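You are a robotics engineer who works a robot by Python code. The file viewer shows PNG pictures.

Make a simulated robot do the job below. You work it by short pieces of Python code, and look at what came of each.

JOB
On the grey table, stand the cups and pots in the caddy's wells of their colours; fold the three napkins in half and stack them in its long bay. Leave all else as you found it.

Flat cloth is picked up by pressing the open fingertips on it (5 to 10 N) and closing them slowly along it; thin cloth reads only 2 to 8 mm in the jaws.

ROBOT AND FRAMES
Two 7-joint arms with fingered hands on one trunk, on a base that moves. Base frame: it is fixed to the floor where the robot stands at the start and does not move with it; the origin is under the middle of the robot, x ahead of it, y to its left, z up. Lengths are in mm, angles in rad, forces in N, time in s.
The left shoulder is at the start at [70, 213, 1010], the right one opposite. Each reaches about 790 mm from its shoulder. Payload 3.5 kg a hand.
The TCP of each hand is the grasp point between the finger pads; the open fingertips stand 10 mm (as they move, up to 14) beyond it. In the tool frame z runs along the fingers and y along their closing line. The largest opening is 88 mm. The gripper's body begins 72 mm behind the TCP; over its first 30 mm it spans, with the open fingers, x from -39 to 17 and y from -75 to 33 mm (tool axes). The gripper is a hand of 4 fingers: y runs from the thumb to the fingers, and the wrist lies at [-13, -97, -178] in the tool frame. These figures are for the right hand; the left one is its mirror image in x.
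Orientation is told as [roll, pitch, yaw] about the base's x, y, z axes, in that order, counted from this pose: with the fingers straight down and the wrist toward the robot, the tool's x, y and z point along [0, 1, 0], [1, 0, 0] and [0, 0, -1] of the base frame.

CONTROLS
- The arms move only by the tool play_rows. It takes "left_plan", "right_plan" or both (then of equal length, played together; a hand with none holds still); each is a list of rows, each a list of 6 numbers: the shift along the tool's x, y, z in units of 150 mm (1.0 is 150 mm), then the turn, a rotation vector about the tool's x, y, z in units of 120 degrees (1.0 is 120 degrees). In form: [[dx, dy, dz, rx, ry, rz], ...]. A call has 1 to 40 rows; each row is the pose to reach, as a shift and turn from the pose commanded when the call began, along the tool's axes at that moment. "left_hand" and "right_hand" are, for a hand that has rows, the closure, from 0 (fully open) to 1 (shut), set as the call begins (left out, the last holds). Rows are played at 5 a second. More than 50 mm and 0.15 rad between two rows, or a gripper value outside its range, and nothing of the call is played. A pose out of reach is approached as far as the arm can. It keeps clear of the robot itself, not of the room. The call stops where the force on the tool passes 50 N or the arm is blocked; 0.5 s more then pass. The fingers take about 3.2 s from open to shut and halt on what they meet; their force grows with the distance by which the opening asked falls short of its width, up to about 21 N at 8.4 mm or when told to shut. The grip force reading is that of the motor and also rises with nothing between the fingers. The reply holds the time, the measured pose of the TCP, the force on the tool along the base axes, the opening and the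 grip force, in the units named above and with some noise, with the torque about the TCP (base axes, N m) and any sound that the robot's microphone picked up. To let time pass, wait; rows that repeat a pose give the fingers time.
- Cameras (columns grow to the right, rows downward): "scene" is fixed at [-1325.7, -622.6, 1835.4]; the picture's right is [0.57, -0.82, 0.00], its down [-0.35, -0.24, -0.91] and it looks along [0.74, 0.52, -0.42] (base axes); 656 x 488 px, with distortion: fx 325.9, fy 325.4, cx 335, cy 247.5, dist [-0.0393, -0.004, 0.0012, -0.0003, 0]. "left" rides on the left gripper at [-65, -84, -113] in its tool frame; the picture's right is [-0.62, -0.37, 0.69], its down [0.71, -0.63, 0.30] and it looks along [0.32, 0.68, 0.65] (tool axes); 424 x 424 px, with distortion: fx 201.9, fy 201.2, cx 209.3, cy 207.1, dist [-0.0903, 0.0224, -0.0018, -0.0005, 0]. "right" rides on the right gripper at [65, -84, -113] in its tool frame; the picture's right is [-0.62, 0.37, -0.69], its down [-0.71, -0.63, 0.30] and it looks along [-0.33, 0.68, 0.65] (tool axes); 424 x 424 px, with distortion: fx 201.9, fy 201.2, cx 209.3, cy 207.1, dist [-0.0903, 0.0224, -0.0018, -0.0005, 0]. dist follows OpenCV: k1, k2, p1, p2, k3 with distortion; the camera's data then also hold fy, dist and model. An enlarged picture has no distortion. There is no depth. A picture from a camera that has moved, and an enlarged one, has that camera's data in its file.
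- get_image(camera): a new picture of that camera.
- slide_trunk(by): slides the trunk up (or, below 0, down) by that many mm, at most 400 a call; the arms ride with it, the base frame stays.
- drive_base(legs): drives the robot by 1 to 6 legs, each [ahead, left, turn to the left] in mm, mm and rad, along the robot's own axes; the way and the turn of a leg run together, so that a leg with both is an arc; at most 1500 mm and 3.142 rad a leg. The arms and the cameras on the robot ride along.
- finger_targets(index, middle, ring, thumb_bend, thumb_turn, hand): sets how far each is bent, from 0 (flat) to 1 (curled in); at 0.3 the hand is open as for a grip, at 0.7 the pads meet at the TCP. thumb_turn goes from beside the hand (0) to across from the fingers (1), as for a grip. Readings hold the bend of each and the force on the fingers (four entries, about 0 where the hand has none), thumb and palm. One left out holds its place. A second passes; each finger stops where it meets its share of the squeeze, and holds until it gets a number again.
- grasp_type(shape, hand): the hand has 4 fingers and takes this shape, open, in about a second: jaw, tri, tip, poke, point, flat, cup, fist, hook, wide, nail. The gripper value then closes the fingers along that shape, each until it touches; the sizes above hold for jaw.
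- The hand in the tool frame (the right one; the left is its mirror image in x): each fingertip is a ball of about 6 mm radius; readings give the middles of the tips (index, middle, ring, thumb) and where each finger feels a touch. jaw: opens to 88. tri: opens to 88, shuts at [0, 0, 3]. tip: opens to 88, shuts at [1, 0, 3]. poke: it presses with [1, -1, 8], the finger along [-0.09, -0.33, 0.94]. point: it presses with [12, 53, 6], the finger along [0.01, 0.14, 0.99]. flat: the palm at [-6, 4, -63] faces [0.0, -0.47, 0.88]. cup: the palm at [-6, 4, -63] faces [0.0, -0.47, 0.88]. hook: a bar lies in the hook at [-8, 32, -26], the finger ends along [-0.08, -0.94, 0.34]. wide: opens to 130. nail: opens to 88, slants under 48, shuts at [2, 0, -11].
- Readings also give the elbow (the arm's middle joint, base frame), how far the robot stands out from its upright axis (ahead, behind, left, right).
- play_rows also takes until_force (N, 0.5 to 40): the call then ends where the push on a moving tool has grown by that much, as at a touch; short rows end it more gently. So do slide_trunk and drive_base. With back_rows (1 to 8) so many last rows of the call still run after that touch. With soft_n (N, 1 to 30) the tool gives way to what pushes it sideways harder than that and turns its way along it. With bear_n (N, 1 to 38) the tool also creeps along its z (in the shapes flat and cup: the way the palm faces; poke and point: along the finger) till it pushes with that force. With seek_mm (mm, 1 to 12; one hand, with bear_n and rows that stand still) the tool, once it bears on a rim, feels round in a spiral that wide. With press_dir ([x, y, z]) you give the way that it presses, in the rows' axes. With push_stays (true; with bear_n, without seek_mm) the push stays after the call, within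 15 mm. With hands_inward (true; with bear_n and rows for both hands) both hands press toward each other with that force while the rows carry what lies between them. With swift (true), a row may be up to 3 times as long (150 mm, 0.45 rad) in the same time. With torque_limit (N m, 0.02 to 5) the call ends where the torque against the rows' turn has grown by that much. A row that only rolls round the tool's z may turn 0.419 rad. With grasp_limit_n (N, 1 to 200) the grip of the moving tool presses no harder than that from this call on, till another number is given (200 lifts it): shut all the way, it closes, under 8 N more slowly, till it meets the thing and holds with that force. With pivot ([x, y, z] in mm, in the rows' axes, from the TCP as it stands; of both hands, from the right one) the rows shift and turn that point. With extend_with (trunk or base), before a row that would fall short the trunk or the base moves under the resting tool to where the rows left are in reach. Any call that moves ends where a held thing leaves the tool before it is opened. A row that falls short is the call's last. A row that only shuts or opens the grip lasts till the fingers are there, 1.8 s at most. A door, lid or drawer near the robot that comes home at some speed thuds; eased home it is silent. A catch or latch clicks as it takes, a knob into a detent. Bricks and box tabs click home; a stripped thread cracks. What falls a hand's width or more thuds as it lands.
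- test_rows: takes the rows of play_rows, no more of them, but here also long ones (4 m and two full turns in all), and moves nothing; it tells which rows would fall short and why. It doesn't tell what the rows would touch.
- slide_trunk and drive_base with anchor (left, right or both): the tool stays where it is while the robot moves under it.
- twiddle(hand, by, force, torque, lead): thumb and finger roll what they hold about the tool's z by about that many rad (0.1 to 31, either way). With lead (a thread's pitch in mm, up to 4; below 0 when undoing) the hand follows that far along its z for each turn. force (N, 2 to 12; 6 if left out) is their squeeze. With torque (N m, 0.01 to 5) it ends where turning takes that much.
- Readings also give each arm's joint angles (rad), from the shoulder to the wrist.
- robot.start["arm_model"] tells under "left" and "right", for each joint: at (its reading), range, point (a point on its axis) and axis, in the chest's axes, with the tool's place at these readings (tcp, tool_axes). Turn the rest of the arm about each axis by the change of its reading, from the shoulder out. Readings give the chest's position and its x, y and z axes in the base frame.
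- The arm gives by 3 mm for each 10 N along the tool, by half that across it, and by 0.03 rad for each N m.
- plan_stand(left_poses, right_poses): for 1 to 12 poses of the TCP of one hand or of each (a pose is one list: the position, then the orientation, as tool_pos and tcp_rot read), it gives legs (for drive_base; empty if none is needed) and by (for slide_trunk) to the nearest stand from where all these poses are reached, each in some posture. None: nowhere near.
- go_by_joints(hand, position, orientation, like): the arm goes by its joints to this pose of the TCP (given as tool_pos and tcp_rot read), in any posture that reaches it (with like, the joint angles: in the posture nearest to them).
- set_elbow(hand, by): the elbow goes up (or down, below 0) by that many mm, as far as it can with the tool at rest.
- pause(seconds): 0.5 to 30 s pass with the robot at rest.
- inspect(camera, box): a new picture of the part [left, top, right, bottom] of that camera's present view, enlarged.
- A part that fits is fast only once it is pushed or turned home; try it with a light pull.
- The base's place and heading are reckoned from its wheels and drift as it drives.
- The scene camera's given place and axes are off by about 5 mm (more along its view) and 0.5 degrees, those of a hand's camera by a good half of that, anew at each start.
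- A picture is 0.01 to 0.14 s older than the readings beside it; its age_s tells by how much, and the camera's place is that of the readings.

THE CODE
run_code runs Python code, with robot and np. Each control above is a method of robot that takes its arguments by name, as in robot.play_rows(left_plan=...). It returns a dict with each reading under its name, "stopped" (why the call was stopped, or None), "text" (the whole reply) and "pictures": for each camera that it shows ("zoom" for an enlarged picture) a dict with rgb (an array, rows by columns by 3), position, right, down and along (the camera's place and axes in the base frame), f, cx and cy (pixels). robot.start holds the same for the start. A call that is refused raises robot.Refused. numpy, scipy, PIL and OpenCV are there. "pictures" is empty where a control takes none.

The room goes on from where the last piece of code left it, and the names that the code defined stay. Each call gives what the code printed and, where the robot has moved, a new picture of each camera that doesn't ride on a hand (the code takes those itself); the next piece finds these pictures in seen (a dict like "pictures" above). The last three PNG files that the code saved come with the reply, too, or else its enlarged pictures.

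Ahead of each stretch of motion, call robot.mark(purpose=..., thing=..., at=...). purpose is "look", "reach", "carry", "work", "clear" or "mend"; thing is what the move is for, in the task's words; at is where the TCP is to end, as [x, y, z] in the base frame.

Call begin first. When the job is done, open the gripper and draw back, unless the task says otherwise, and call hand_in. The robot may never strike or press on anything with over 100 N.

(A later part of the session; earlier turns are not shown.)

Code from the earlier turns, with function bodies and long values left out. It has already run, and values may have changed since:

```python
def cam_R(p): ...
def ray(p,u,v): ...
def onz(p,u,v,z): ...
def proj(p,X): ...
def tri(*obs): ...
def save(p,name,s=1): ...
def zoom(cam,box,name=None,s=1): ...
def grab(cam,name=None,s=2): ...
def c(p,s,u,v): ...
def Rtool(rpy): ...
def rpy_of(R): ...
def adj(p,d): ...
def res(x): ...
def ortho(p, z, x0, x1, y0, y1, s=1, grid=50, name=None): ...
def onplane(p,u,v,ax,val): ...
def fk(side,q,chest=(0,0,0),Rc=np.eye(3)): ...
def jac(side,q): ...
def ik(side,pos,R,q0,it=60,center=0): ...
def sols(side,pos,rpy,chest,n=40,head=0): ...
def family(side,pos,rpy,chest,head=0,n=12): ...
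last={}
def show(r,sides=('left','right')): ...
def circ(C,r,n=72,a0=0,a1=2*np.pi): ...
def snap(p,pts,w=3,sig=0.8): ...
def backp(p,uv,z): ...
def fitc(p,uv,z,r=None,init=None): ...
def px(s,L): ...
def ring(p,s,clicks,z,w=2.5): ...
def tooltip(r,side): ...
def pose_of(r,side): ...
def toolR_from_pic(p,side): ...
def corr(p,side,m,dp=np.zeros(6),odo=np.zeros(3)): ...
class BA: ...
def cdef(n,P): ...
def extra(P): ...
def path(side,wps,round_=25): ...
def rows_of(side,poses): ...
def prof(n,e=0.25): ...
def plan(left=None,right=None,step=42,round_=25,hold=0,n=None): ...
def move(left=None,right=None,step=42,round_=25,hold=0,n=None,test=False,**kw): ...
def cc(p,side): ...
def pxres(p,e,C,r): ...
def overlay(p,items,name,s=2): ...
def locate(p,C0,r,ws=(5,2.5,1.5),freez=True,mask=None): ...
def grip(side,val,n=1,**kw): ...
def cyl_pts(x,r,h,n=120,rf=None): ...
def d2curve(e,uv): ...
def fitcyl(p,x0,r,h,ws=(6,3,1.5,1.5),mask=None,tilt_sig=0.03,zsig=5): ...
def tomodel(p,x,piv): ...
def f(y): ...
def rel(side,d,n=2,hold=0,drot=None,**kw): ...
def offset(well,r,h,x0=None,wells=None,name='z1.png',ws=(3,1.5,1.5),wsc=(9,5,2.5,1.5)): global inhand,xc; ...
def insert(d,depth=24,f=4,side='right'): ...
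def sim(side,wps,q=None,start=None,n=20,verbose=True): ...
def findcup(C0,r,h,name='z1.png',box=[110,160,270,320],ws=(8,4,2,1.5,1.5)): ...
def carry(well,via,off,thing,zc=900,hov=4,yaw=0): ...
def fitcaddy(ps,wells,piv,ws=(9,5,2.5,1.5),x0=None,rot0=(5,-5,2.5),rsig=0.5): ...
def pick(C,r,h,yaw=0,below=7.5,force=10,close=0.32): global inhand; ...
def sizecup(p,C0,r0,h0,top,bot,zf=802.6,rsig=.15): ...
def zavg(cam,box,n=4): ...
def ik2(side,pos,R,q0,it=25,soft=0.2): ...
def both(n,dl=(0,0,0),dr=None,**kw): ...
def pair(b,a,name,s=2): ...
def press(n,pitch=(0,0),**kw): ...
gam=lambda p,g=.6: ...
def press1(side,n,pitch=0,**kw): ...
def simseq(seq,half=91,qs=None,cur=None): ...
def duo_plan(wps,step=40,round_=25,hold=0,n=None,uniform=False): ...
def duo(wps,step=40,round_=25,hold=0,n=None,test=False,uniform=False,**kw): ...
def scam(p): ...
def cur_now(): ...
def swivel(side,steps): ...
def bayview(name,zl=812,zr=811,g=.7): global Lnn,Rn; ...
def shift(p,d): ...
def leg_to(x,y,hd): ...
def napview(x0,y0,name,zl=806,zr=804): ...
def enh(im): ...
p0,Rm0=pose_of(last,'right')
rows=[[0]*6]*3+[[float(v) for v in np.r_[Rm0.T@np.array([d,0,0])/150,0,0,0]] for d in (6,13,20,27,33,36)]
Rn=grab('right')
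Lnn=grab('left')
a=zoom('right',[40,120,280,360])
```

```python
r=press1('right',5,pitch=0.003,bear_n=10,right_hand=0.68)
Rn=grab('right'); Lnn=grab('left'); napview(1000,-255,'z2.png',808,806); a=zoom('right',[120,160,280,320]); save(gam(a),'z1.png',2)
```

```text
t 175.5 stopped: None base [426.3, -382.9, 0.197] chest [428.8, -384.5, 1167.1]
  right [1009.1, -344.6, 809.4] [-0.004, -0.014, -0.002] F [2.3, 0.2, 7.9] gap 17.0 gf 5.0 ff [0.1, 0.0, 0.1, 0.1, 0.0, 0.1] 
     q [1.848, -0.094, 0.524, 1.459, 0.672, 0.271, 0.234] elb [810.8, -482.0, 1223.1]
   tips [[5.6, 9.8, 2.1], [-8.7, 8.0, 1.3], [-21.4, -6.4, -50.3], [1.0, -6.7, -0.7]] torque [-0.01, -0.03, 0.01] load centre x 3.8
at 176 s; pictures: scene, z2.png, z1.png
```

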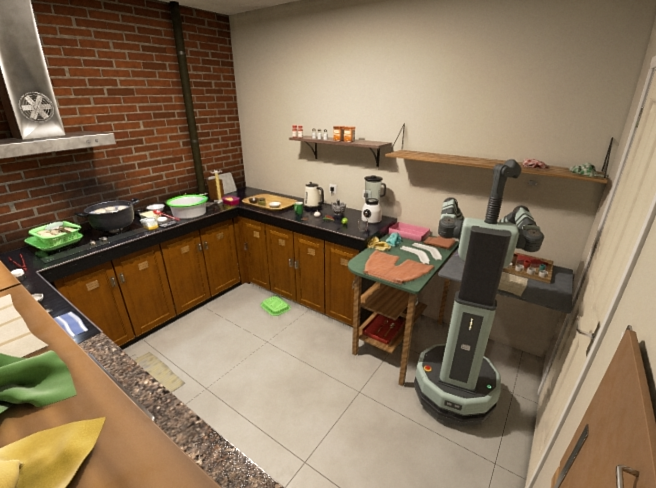

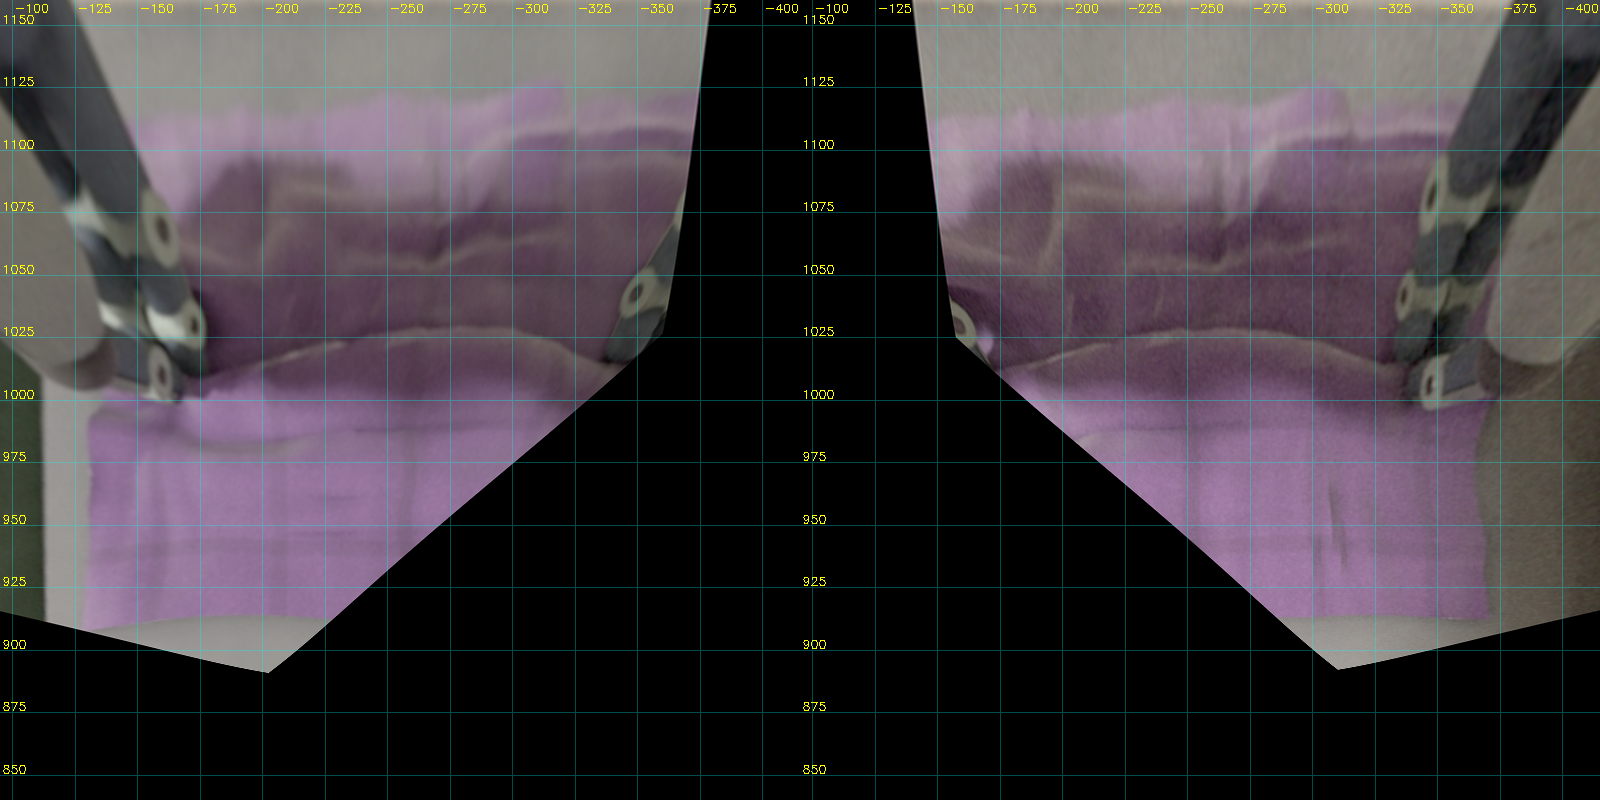

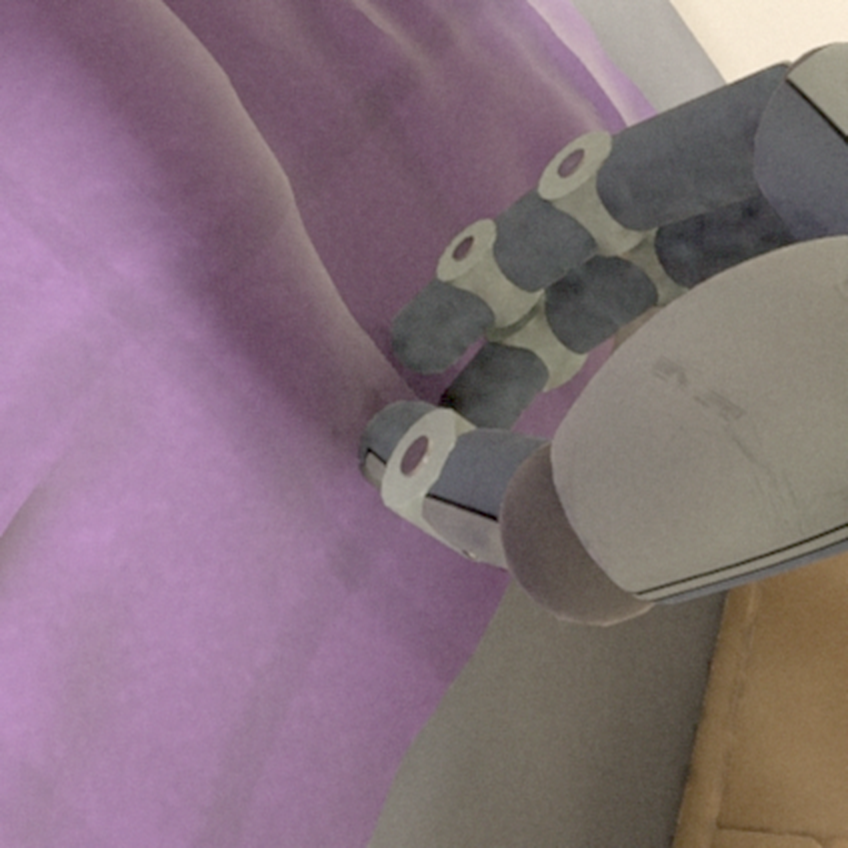

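```python
r=press1('right',5,pitch=-0.03,bear_n=10,right_hand=1.0)
Rn=grab('right'); Lnn=grab('left'); napview(1000,-255,'z2.png',808,806)
a=zoom('right',[120,160,280,320]); b=zoom('left',[144,160,304,320]); pair(gam(b),gam(a),'z1.png'); print(r['left_gripper_force'],r['left_finger_gap'],r['left_tool_pos'],r['left_contact_force'])
```

```text
t 177.0 stopped: stopped in row 4 (right hand): the held thing left the tool; the commanded pose is now the measured one base [426.2, -383.0, 0.197] chest [428.8, -384.4, 1167.0]
  right [1009.9, -345.0, 810.1] [0.002, -0.045, -0.009] F [-1.6, -0.8, 4.2] gap 0.0 gf 0.0 ff [0.0, 0.0, 0.0, 0.1, 0.0, 0.0] 
     q [1.848, -0.099, 0.522, 1.475, 0.682, 0.312, 0.26] elb [809.9, -480.1, 1222.8]
   tips [[6.8, 7.7, 3.2], [-7.8, -1.4, 2.2], [-21.0, -5.7, -47.2], [2.0, -1.8, 1.2]] torque [0.0, 0.01, 0.01] load centre x -2.4
21.1 0.5 [1002.6, -166.6, 816.1] [-0.7, -0.8, 2.4]
at 177 s; pictures: scene, z2.png, z1.png
```

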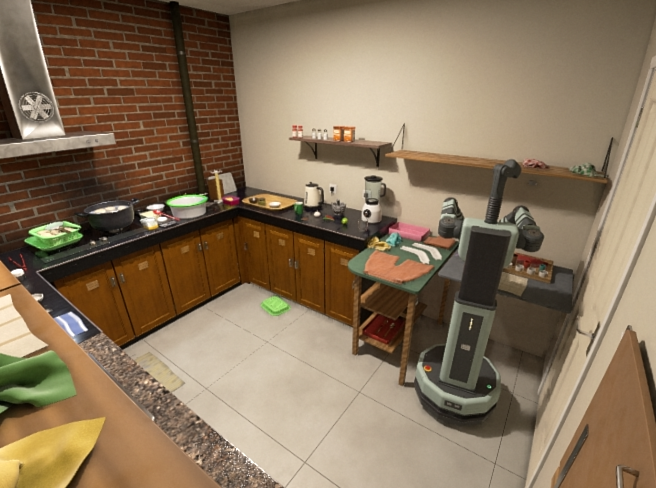

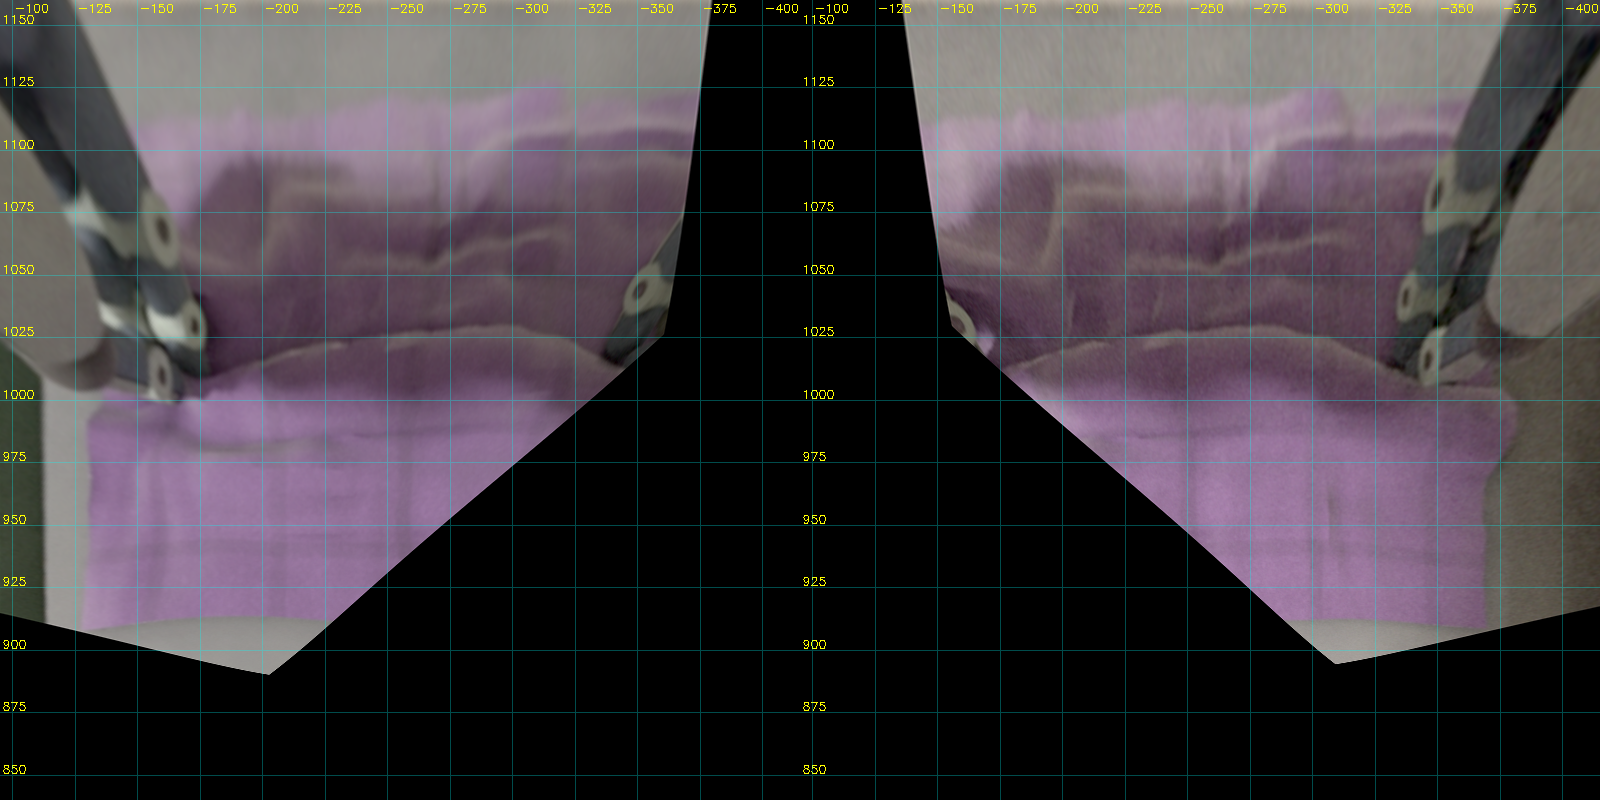

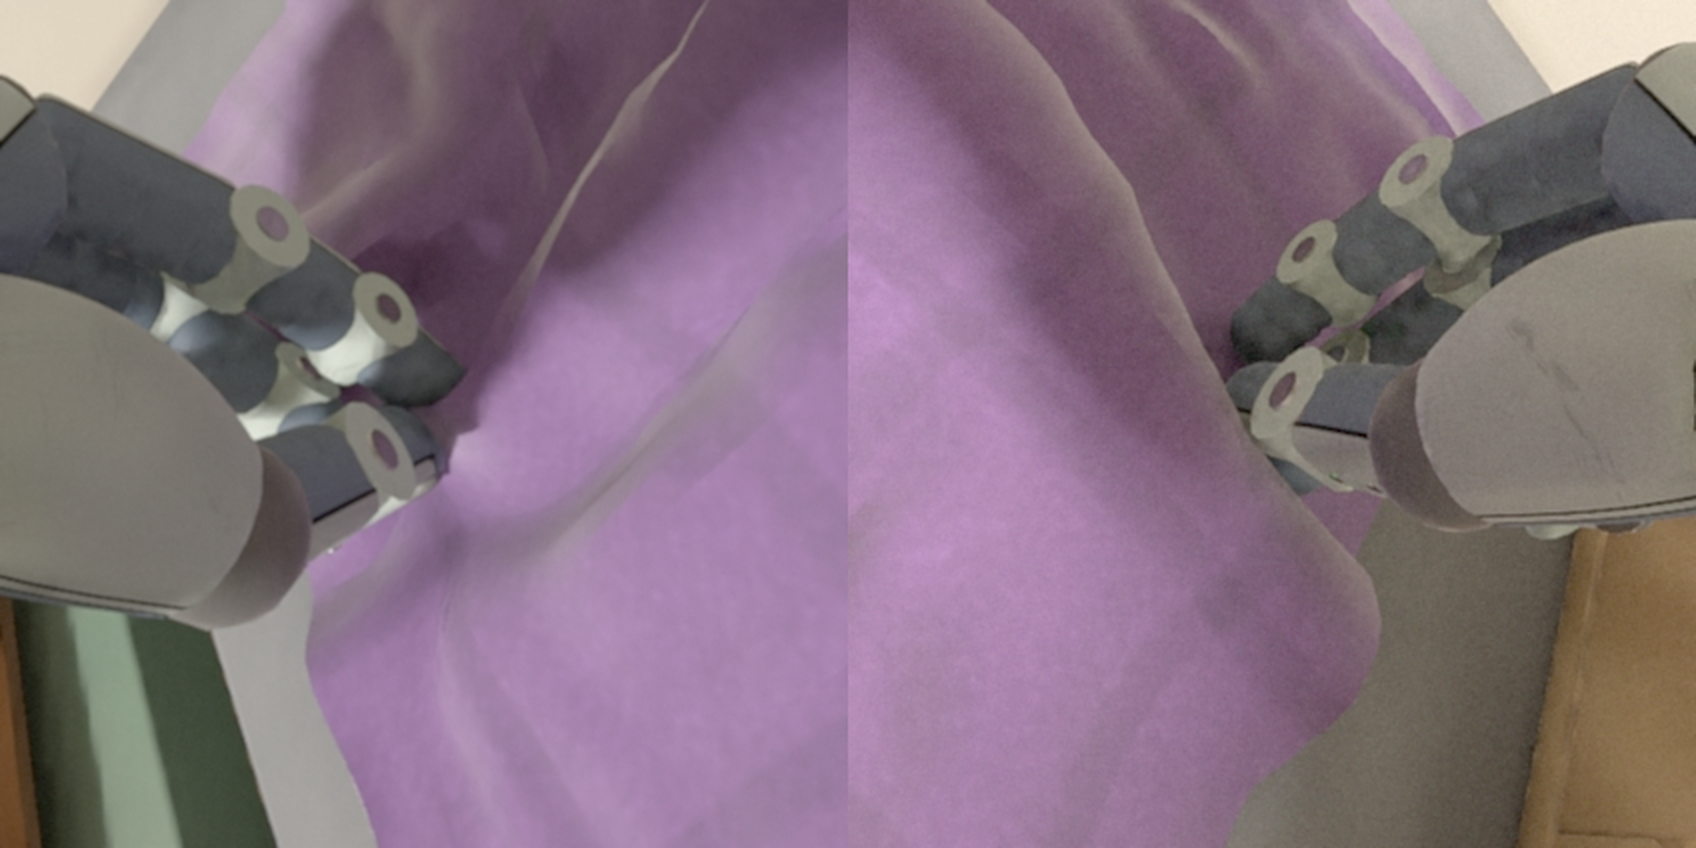

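```python
robot.mark(purpose='mend',thing='purple napkin',at=[1018,-343,812])
r=move(right=[((1014,-345,830),None),((1018,-343,852),(0,-.01,0))],step=16,round_=5)
r=robot.grasp_type(shape='jaw',hand='right'); show(r,['right'])
Rn=grab('right'); Lnn=grab('left'); napview(1000,-255,'z2.png',808,806); a=zoom('right',[40,120,280,360]); save(gam(a),'z1.png',2)
```

```text
t 179.4 stopped: None base [426.3, -383.0, 0.197] chest [430.0, -384.2, 1166.9]
  right [1019.0, -342.6, 850.6] [0.0, -0.01, 0.002] F [-0.1, 0.0, -0.2] gap 0.2 gf 2.5 ff [0.0, 0.0, 0.0, 0.0, 0.0, 0.0] 
     q [1.951, -0.072, 0.552, 1.494, 0.684, 0.199, 0.215] elb [806.0, -489.0, 1253.0]
t 180.3 stopped: None base [426.3, -383.0, 0.197] chest [430.0, -384.2, 1166.9]
  right [1019.0, -342.5, 850.6] [0.0, -0.01, 0.002] F [0.0, 0.1, 0.1] gap 79.0 gf 0.0 ff [0.1, 0.0, 0.0, 0.1, 0.1, 0.0] 
     q [1.951, -0.072, 0.552, 1.494, 0.684, 0.199, 0.215] elb [806.0, -489.0, 1253.0]
at 181 s; pictures: scene, z2.png, z1.png
```

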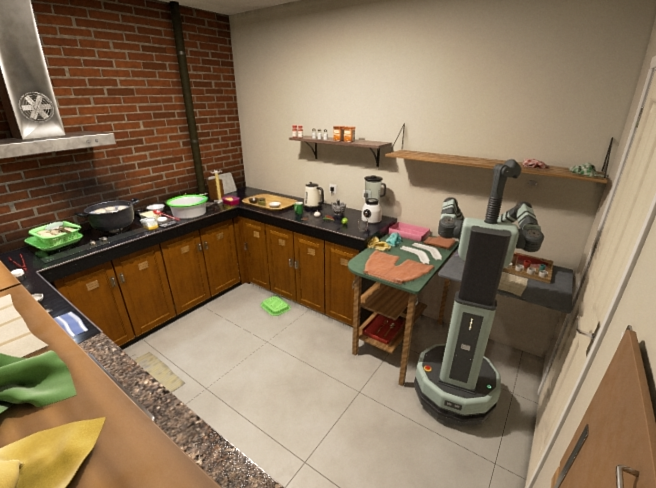

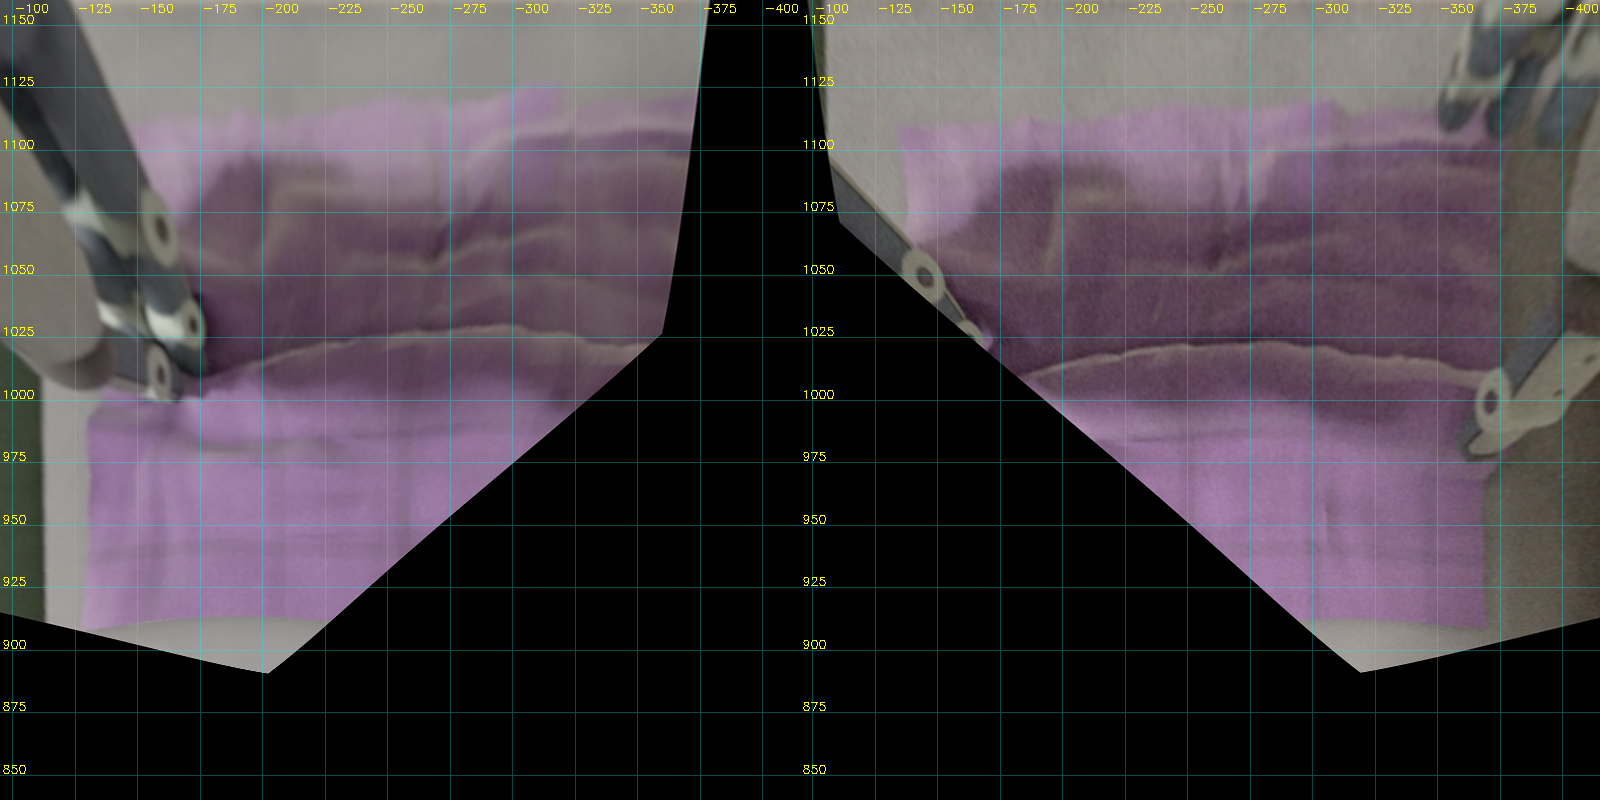

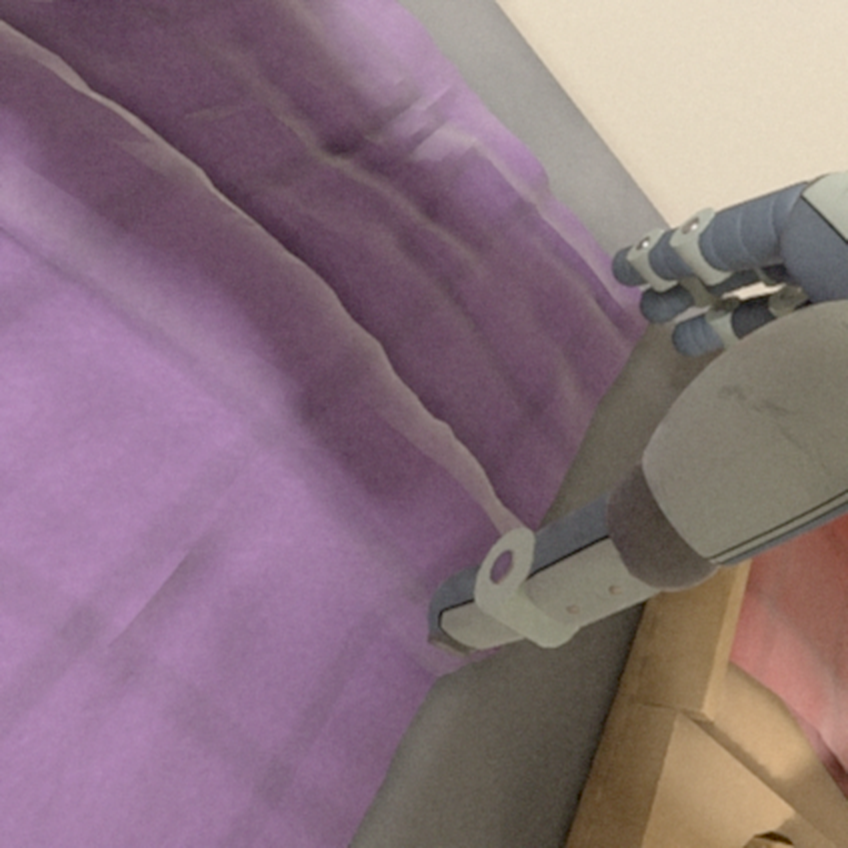

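```python
import inspect as _i
show(last,['left','right']) if True else None
Rn=grab('right'); Lnn=grab('left')
pair(Lnn,Rn,'pair.png')
```

```text
t 180.3 stopped: None base [426.3, -383.0, 0.197] chest [430.0, -384.2, 1166.9]
  left [1003.3, -165.9, 815.9] [-0.004, -0.016, 0.002] F [-0.8, -1.2, 2.9] gap 0.5 gf 21.0 ff [0.0, 0.0, 0.0, 0.0, 0.0, 0.1] 
     q [1.852, 0.122, 0.475, 1.436, 0.284, 0.223, -0.374] elb [732.0, -82.9, 1223.9]
  right [1019.0, -342.5, 850.6] [0.0, -0.01, 0.002] F [0.0, 0.1, 0.1] gap 79.0 gf 0.0 ff [0.1, 0.0, 0.0, 0.1, 0.1, 0.0] 
     q [1.951, -0.072, 0.552, 1.494, 0.684, 0.199, 0.215] elb [806.0, -489.0, 1253.0]
at 181 s; pictures: pair.png
```

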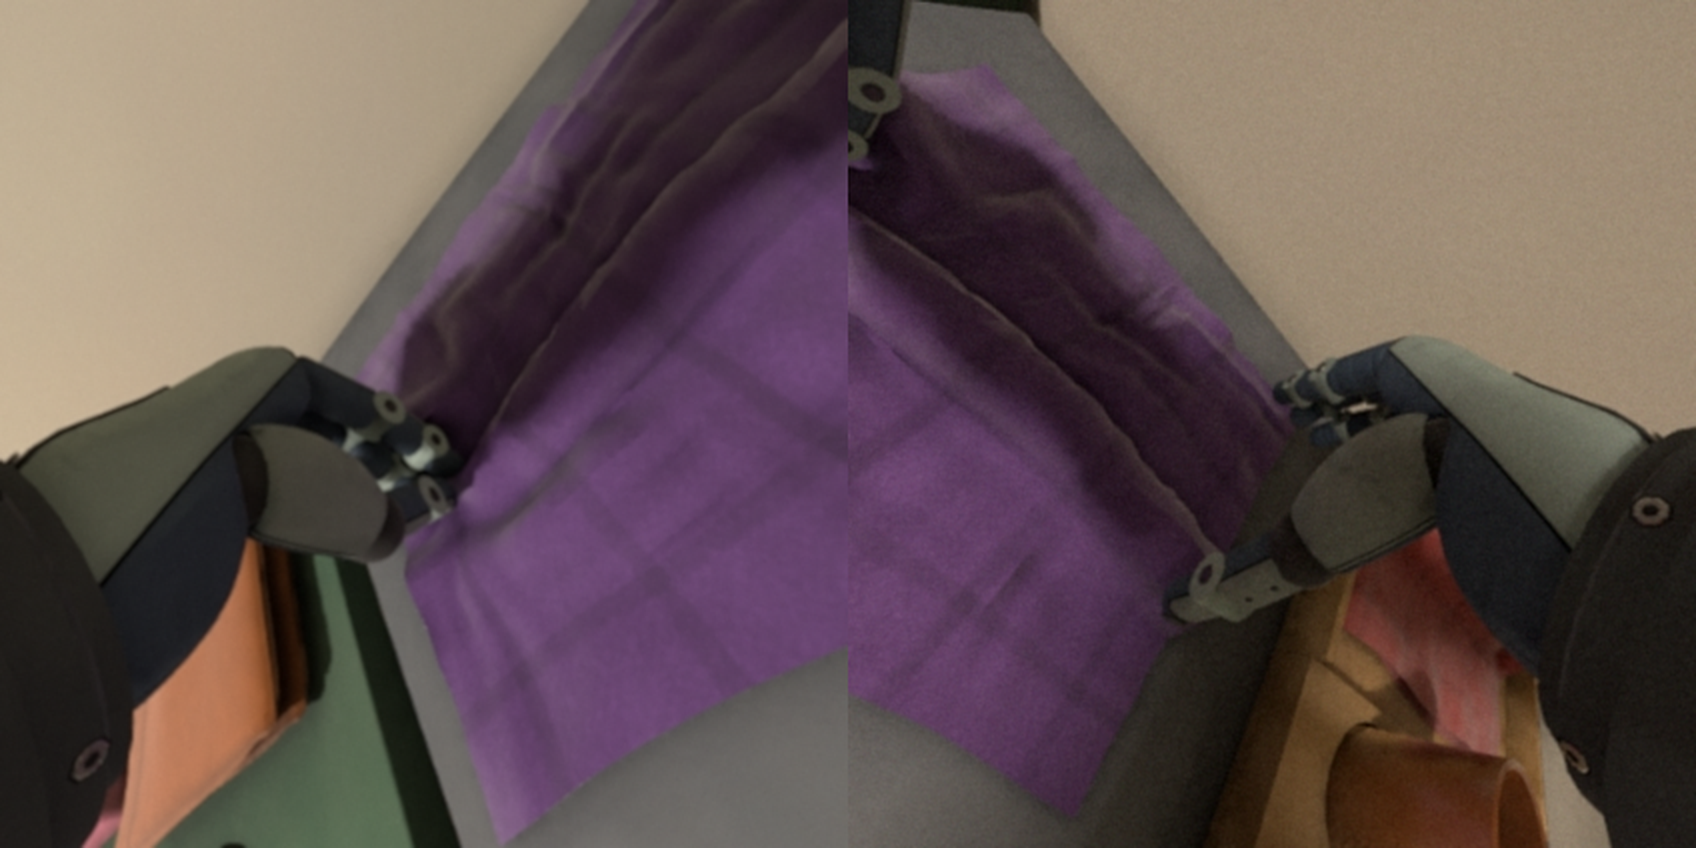

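```python
napview(1010,-270,'nv.png',zl=808,zr=806)
print(last['right_fingertips'], last['left_fingertips'])
print([k for k in last.keys()])
```

```text
[[5.5, 46.7, 3.1], [-9.1, 46.3, 3.3], [-23.1, 40.9, 1.8], [-0.6, -47.9, 1.0]] [[-8.4, 4.5, 3.6], [8.7, 3.0, 2.6], [20.7, -4.4, -54.8], [0.3, -1.3, 0.9]]
['stopped', 'clock', 'left_tool_pos', 'left_tcp_rot', 'left_contact_force', 'left_ft_torque', 'left_finger_gap', 'left_gripper_force', 'left_shape', 'left_bend', 'left_finger forces', 'left_fingertips', 'left_joint angles', 'left_elbow', 'right_tool_pos', 'right_tcp_rot', 'right_contact_force', 'right_ft_torque', 'right_finger_gap', 'right_gripper_force', 'right_shape', 'right_bend', 'right_finger forces', 'right_fingertips', 'right_joint angles', 'right_elbow', 'trunk travel left (down, up)', 'robot x, y, heading', 'stands out', 'chest position', 'chest axes', "left joints allow a turn about the tool's z of", "right joints allow a turn about the tool's z of", 'left_mean force', 'right_mean force', 'right_touch', 'stopped in row 9 (right hand)', 'stopped in row 8 (right hand)', 'stopped in row 10 (left hand)', 'left_touch', 'stopped in row 4 (right hand)']
at 181 s; pictures: nv.png
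```

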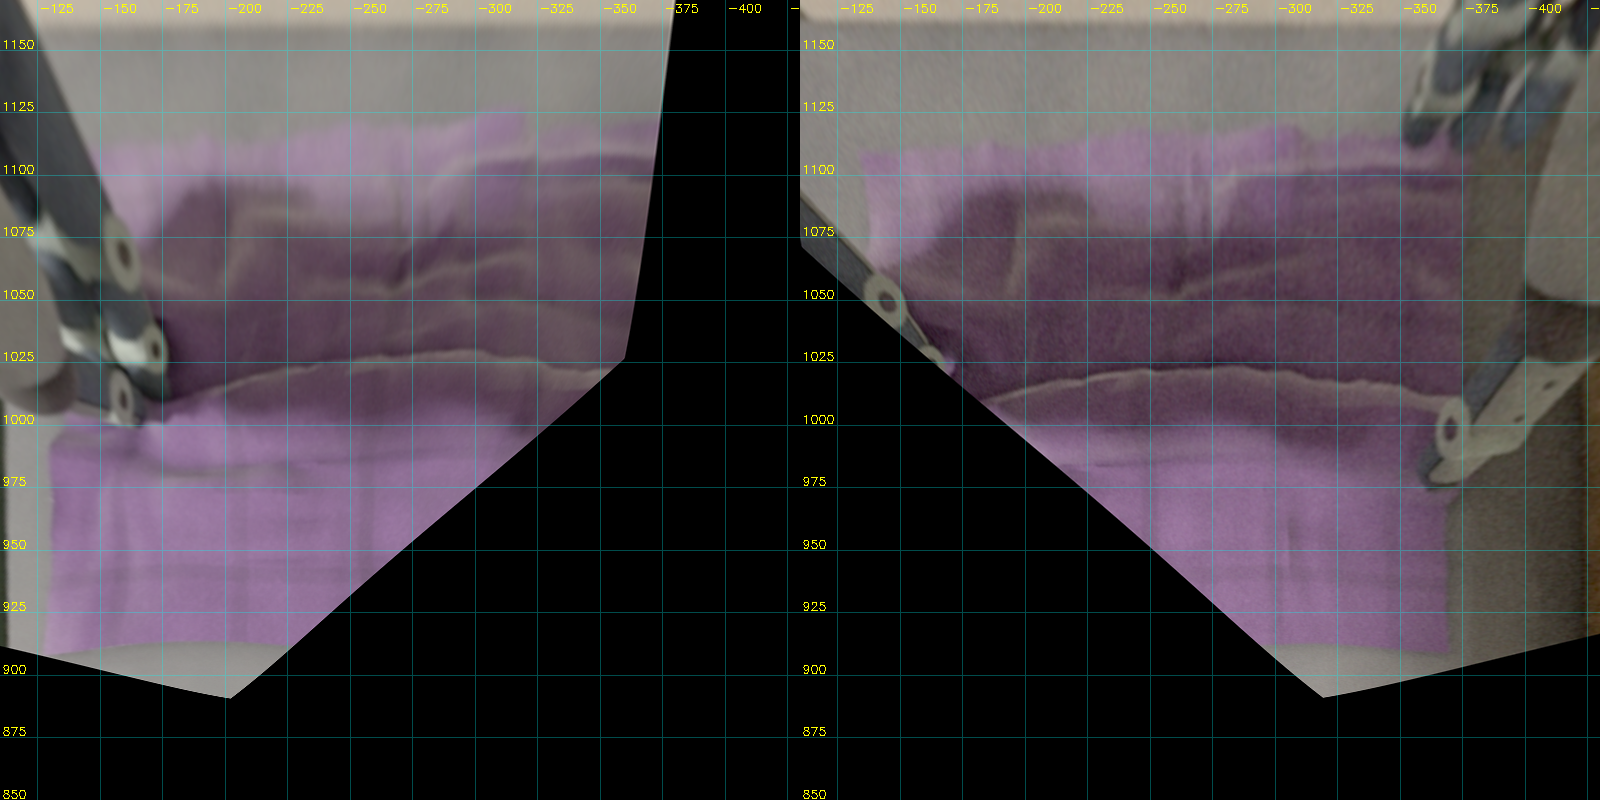

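```python
robot.mark(purpose='mend',thing='purple napkin',at=[1015,-342,816])
move(right=[((1015,-342,819),(0,-0.01,0))],n=7,right_hand=0.42)
print(last['right_fingertips'])
press1('right',7,bear_n=10)
Rn=grab('right'); Lnn=grab('left')
pair(Lnn,Rn,'pair.png')
```

```text
t 182.2 stopped: None base [426.3, -383.0, 0.197] chest [430.1, -384.2, 1166.9]
  right [1015.2, -342.9, 818.4] [0.0, -0.01, 0.0] F [0.3, -0.4, 0.5] gap 51.1 gf 0.1 ff [0.1, 0.0, 0.1, 0.0, 0.1, 0.1] 
     q [1.869, -0.093, 0.525, 1.452, 0.663, 0.243, 0.222] elb [809.9, -483.0, 1229.0]
[[5.1, 31.6, 3.0], [-9.3, 31.7, 3.0], [-23.4, 32.0, 1.1], [-0.7, -31.9, 1.9]]
t 184.1 stopped: None base [426.3, -383.0, 0.197] chest [428.6, -384.6, 1166.9]
  right [1015.9, -341.9, 811.4] [0.0, -0.01, 0.0] F [-0.2, -0.3, 11.0] gap 53.3 gf 2.8 ff [0.0, 0.1, 0.0, 0.1, 0.0, 0.1] 
     q [1.845, -0.099, 0.517, 1.424, 0.656, 0.244, 0.216] elb [811.0, -481.1, 1222.2]
   tips [[6.0, 31.8, 2.8], [-8.8, 30.9, 3.3], [-23.4, 32.0, 1.1], [0.2, -31.7, 3.6]] torque [0.0, 0.3, -0.01] load centre x -27.3
at 184 s; pictures: scene, pair.png
```

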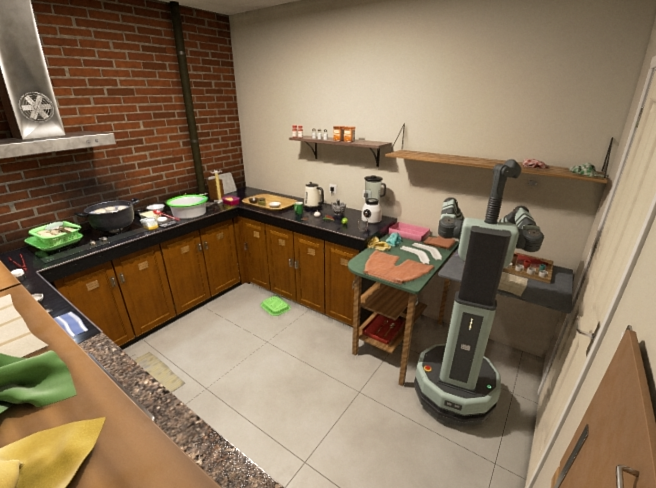

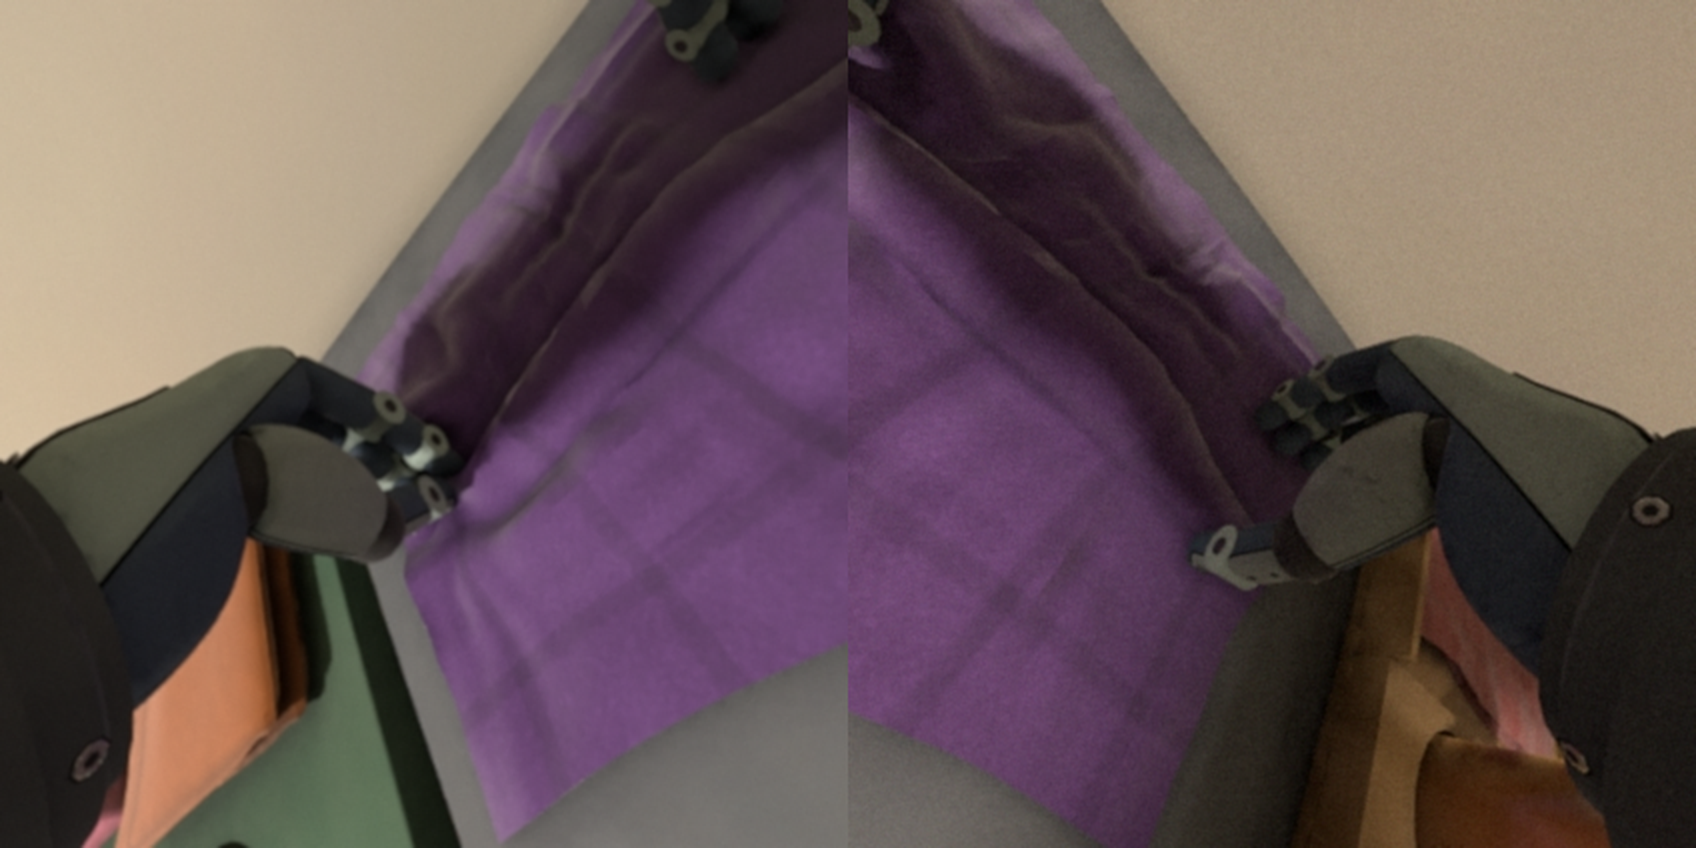

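```python
press1('right',4,pitch=0.014,bear_n=10)
```

```text
t 185.3 stopped: None base [426.3, -382.9, 0.197] chest [429.2, -384.3, 1166.7]
  right [1018.6, -342.3, 811.2] [0.002, -0.01, 0.0] F [3.5, 0.4, 9.5] gap 43.2 gf 0.7 ff [0.0, 0.0, 0.0, 0.0, 0.0, 0.0] 
     q [1.841, -0.098, 0.515, 1.417, 0.651, 0.241, 0.211] elb [811.0, -481.0, 1221.1]
   tips [[4.9, 27.9, 3.9], [-10.2, 29.3, 2.6], [-23.9, 20.7, 0.8], [0.0, -27.3, 2.9]] torque [-0.01, -0.25, 0.03] load centre x 26.3
at 185 s; pictures: scene
```

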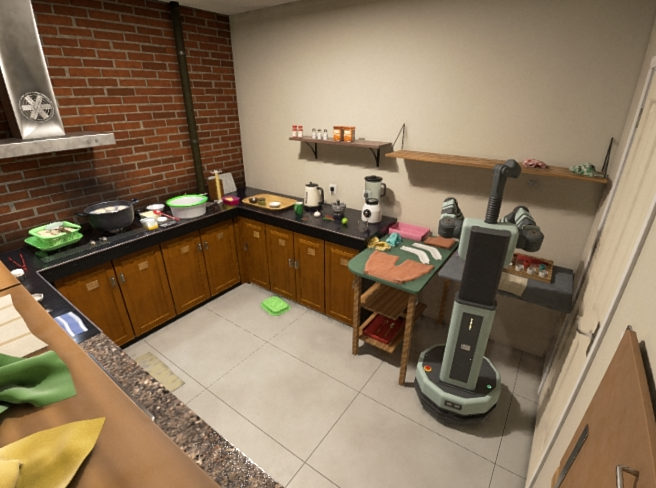

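```python
press1('right',6,pitch=-0.006,bear_n=10,right_hand=0.68)
Rn=grab('right'); Lnn=grab('left')
pair(Lnn,Rn,'pair.png')
```

```text
t 187.0 stopped: None base [426.3, -383.0, 0.197] chest [428.8, -384.4, 1166.8]
  right [1018.8, -342.7, 810.7] [0.005, -0.014, -0.002] F [3.5, -0.3, 11.7] gap 16.3 gf 0.8 ff [0.1, 0.0, 0.0, 0.0, 0.0, 0.1] 
     q [1.84, -0.094, 0.513, 1.417, 0.648, 0.246, 0.213] elb [811.0, -482.0, 1221.0]
   tips [[5.2, 12.8, 3.0], [-9.2, 11.4, 2.5], [-23.9, 7.6, -0.3], [1.6, -9.7, 1.1]] torque [0.1, -0.09, 0.04] load centre x 7.7
at 187 s; pictures: scene, pair.png
```

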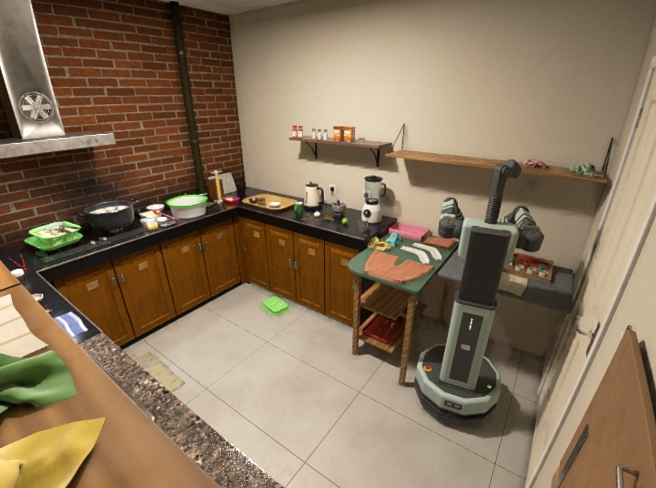

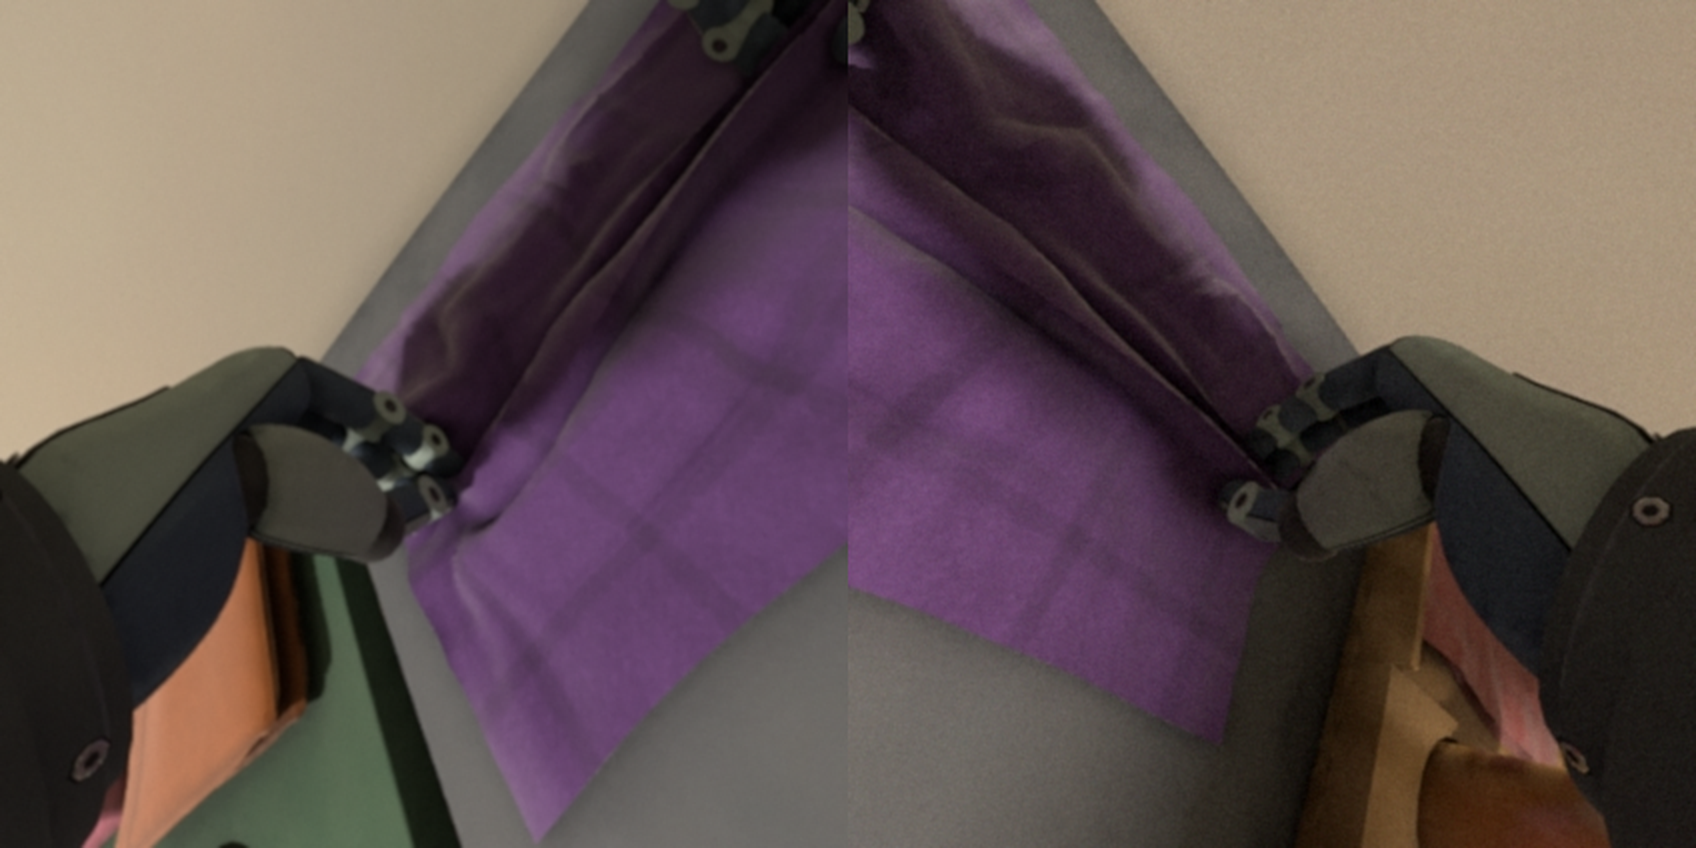

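```python
r=press1('right',5,bear_n=8,right_hand=1.0)
print(r['text'][:900])
Rn=grab('right'); Lnn=grab('left')
pair(Lnn,Rn,'pair.png')
```

```text
t 189.1 stopped: None base [426.3, -383.0, 0.197] chest [429.0, -384.6, 1166.7]
  right [1017.9, -343.4, 810.5] [-0.002, -0.012, -0.003] F [2.2, -0.5, 9.3] gap 6.7 gf 21.2 ff [0.0, 0.1, 0.1, 0.1, 0.0, 0.1] 
     q [1.841, -0.099, 0.513, 1.419, 0.656, 0.243, 0.216] elb [810.9, -481.1, 1221.1]
   tips [[7.0, 6.9, 1.7], [-8.7, 6.7, 3.5], [-23.4, 4.0, -0.1], [1.5, -4.6, -0.2]] torque [0.06, -0.04, 0.05] load centre x 4.3
clock: 189.1
left_tool_pos: [1002.9, -165.9, 816.1]
left_tcp_rot: [-0.002, -0.016, 0.002]
left_contact_force: [-0.2, -1.1, 2.5]
left_mean force: [-0.54, -1.14, 2.46]
left_ft_torque: [0.04, 0.05, 0.03]
left_finger_gap: 0.5
left_gripper_force: 21.3
left_shape: tri
left_bend: [0.7, 0.71, 1.0, 0.7, 1.0]
left_finger forces: [0.1, 0.1, 0.0, 0.0, 0.1, 0.0]
left_fingertips: [[-7.8, 4.8, 2.5], [8.7, 3.0, 2.6], [20.7, -4.4, -54.8], [0.3, -1.3, 0.9]]
left_joint angles: [1.85, 0.122, 0.475, 1.433, 0.284, 0.222, -0.374]
left_elbow: [732.1, -83.2, 1222.8]
right_tool_pos: [1017.9, -343.4, 810.5]
right_tcp_rot: [-0.002, -0.012, -0.003]
right_contact_force: [2.2, -0.5, 9.3]
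right_mean force: [3.04, -0.93, 8.46]
right_ft_torque: [0.06, -0.04, 0.05]
right_finger_gap: 6.7
right_gripper_force: 21.2
right_shape: jaw
right_bend: [0.7, 0.7, 0.71, 0.67, 1.0]
right_finger forces: [0.0, 0.1, 0.1, 0.1, 0.0, 0.1]
ri
at 189 s; pictures: scene, pair.png
```

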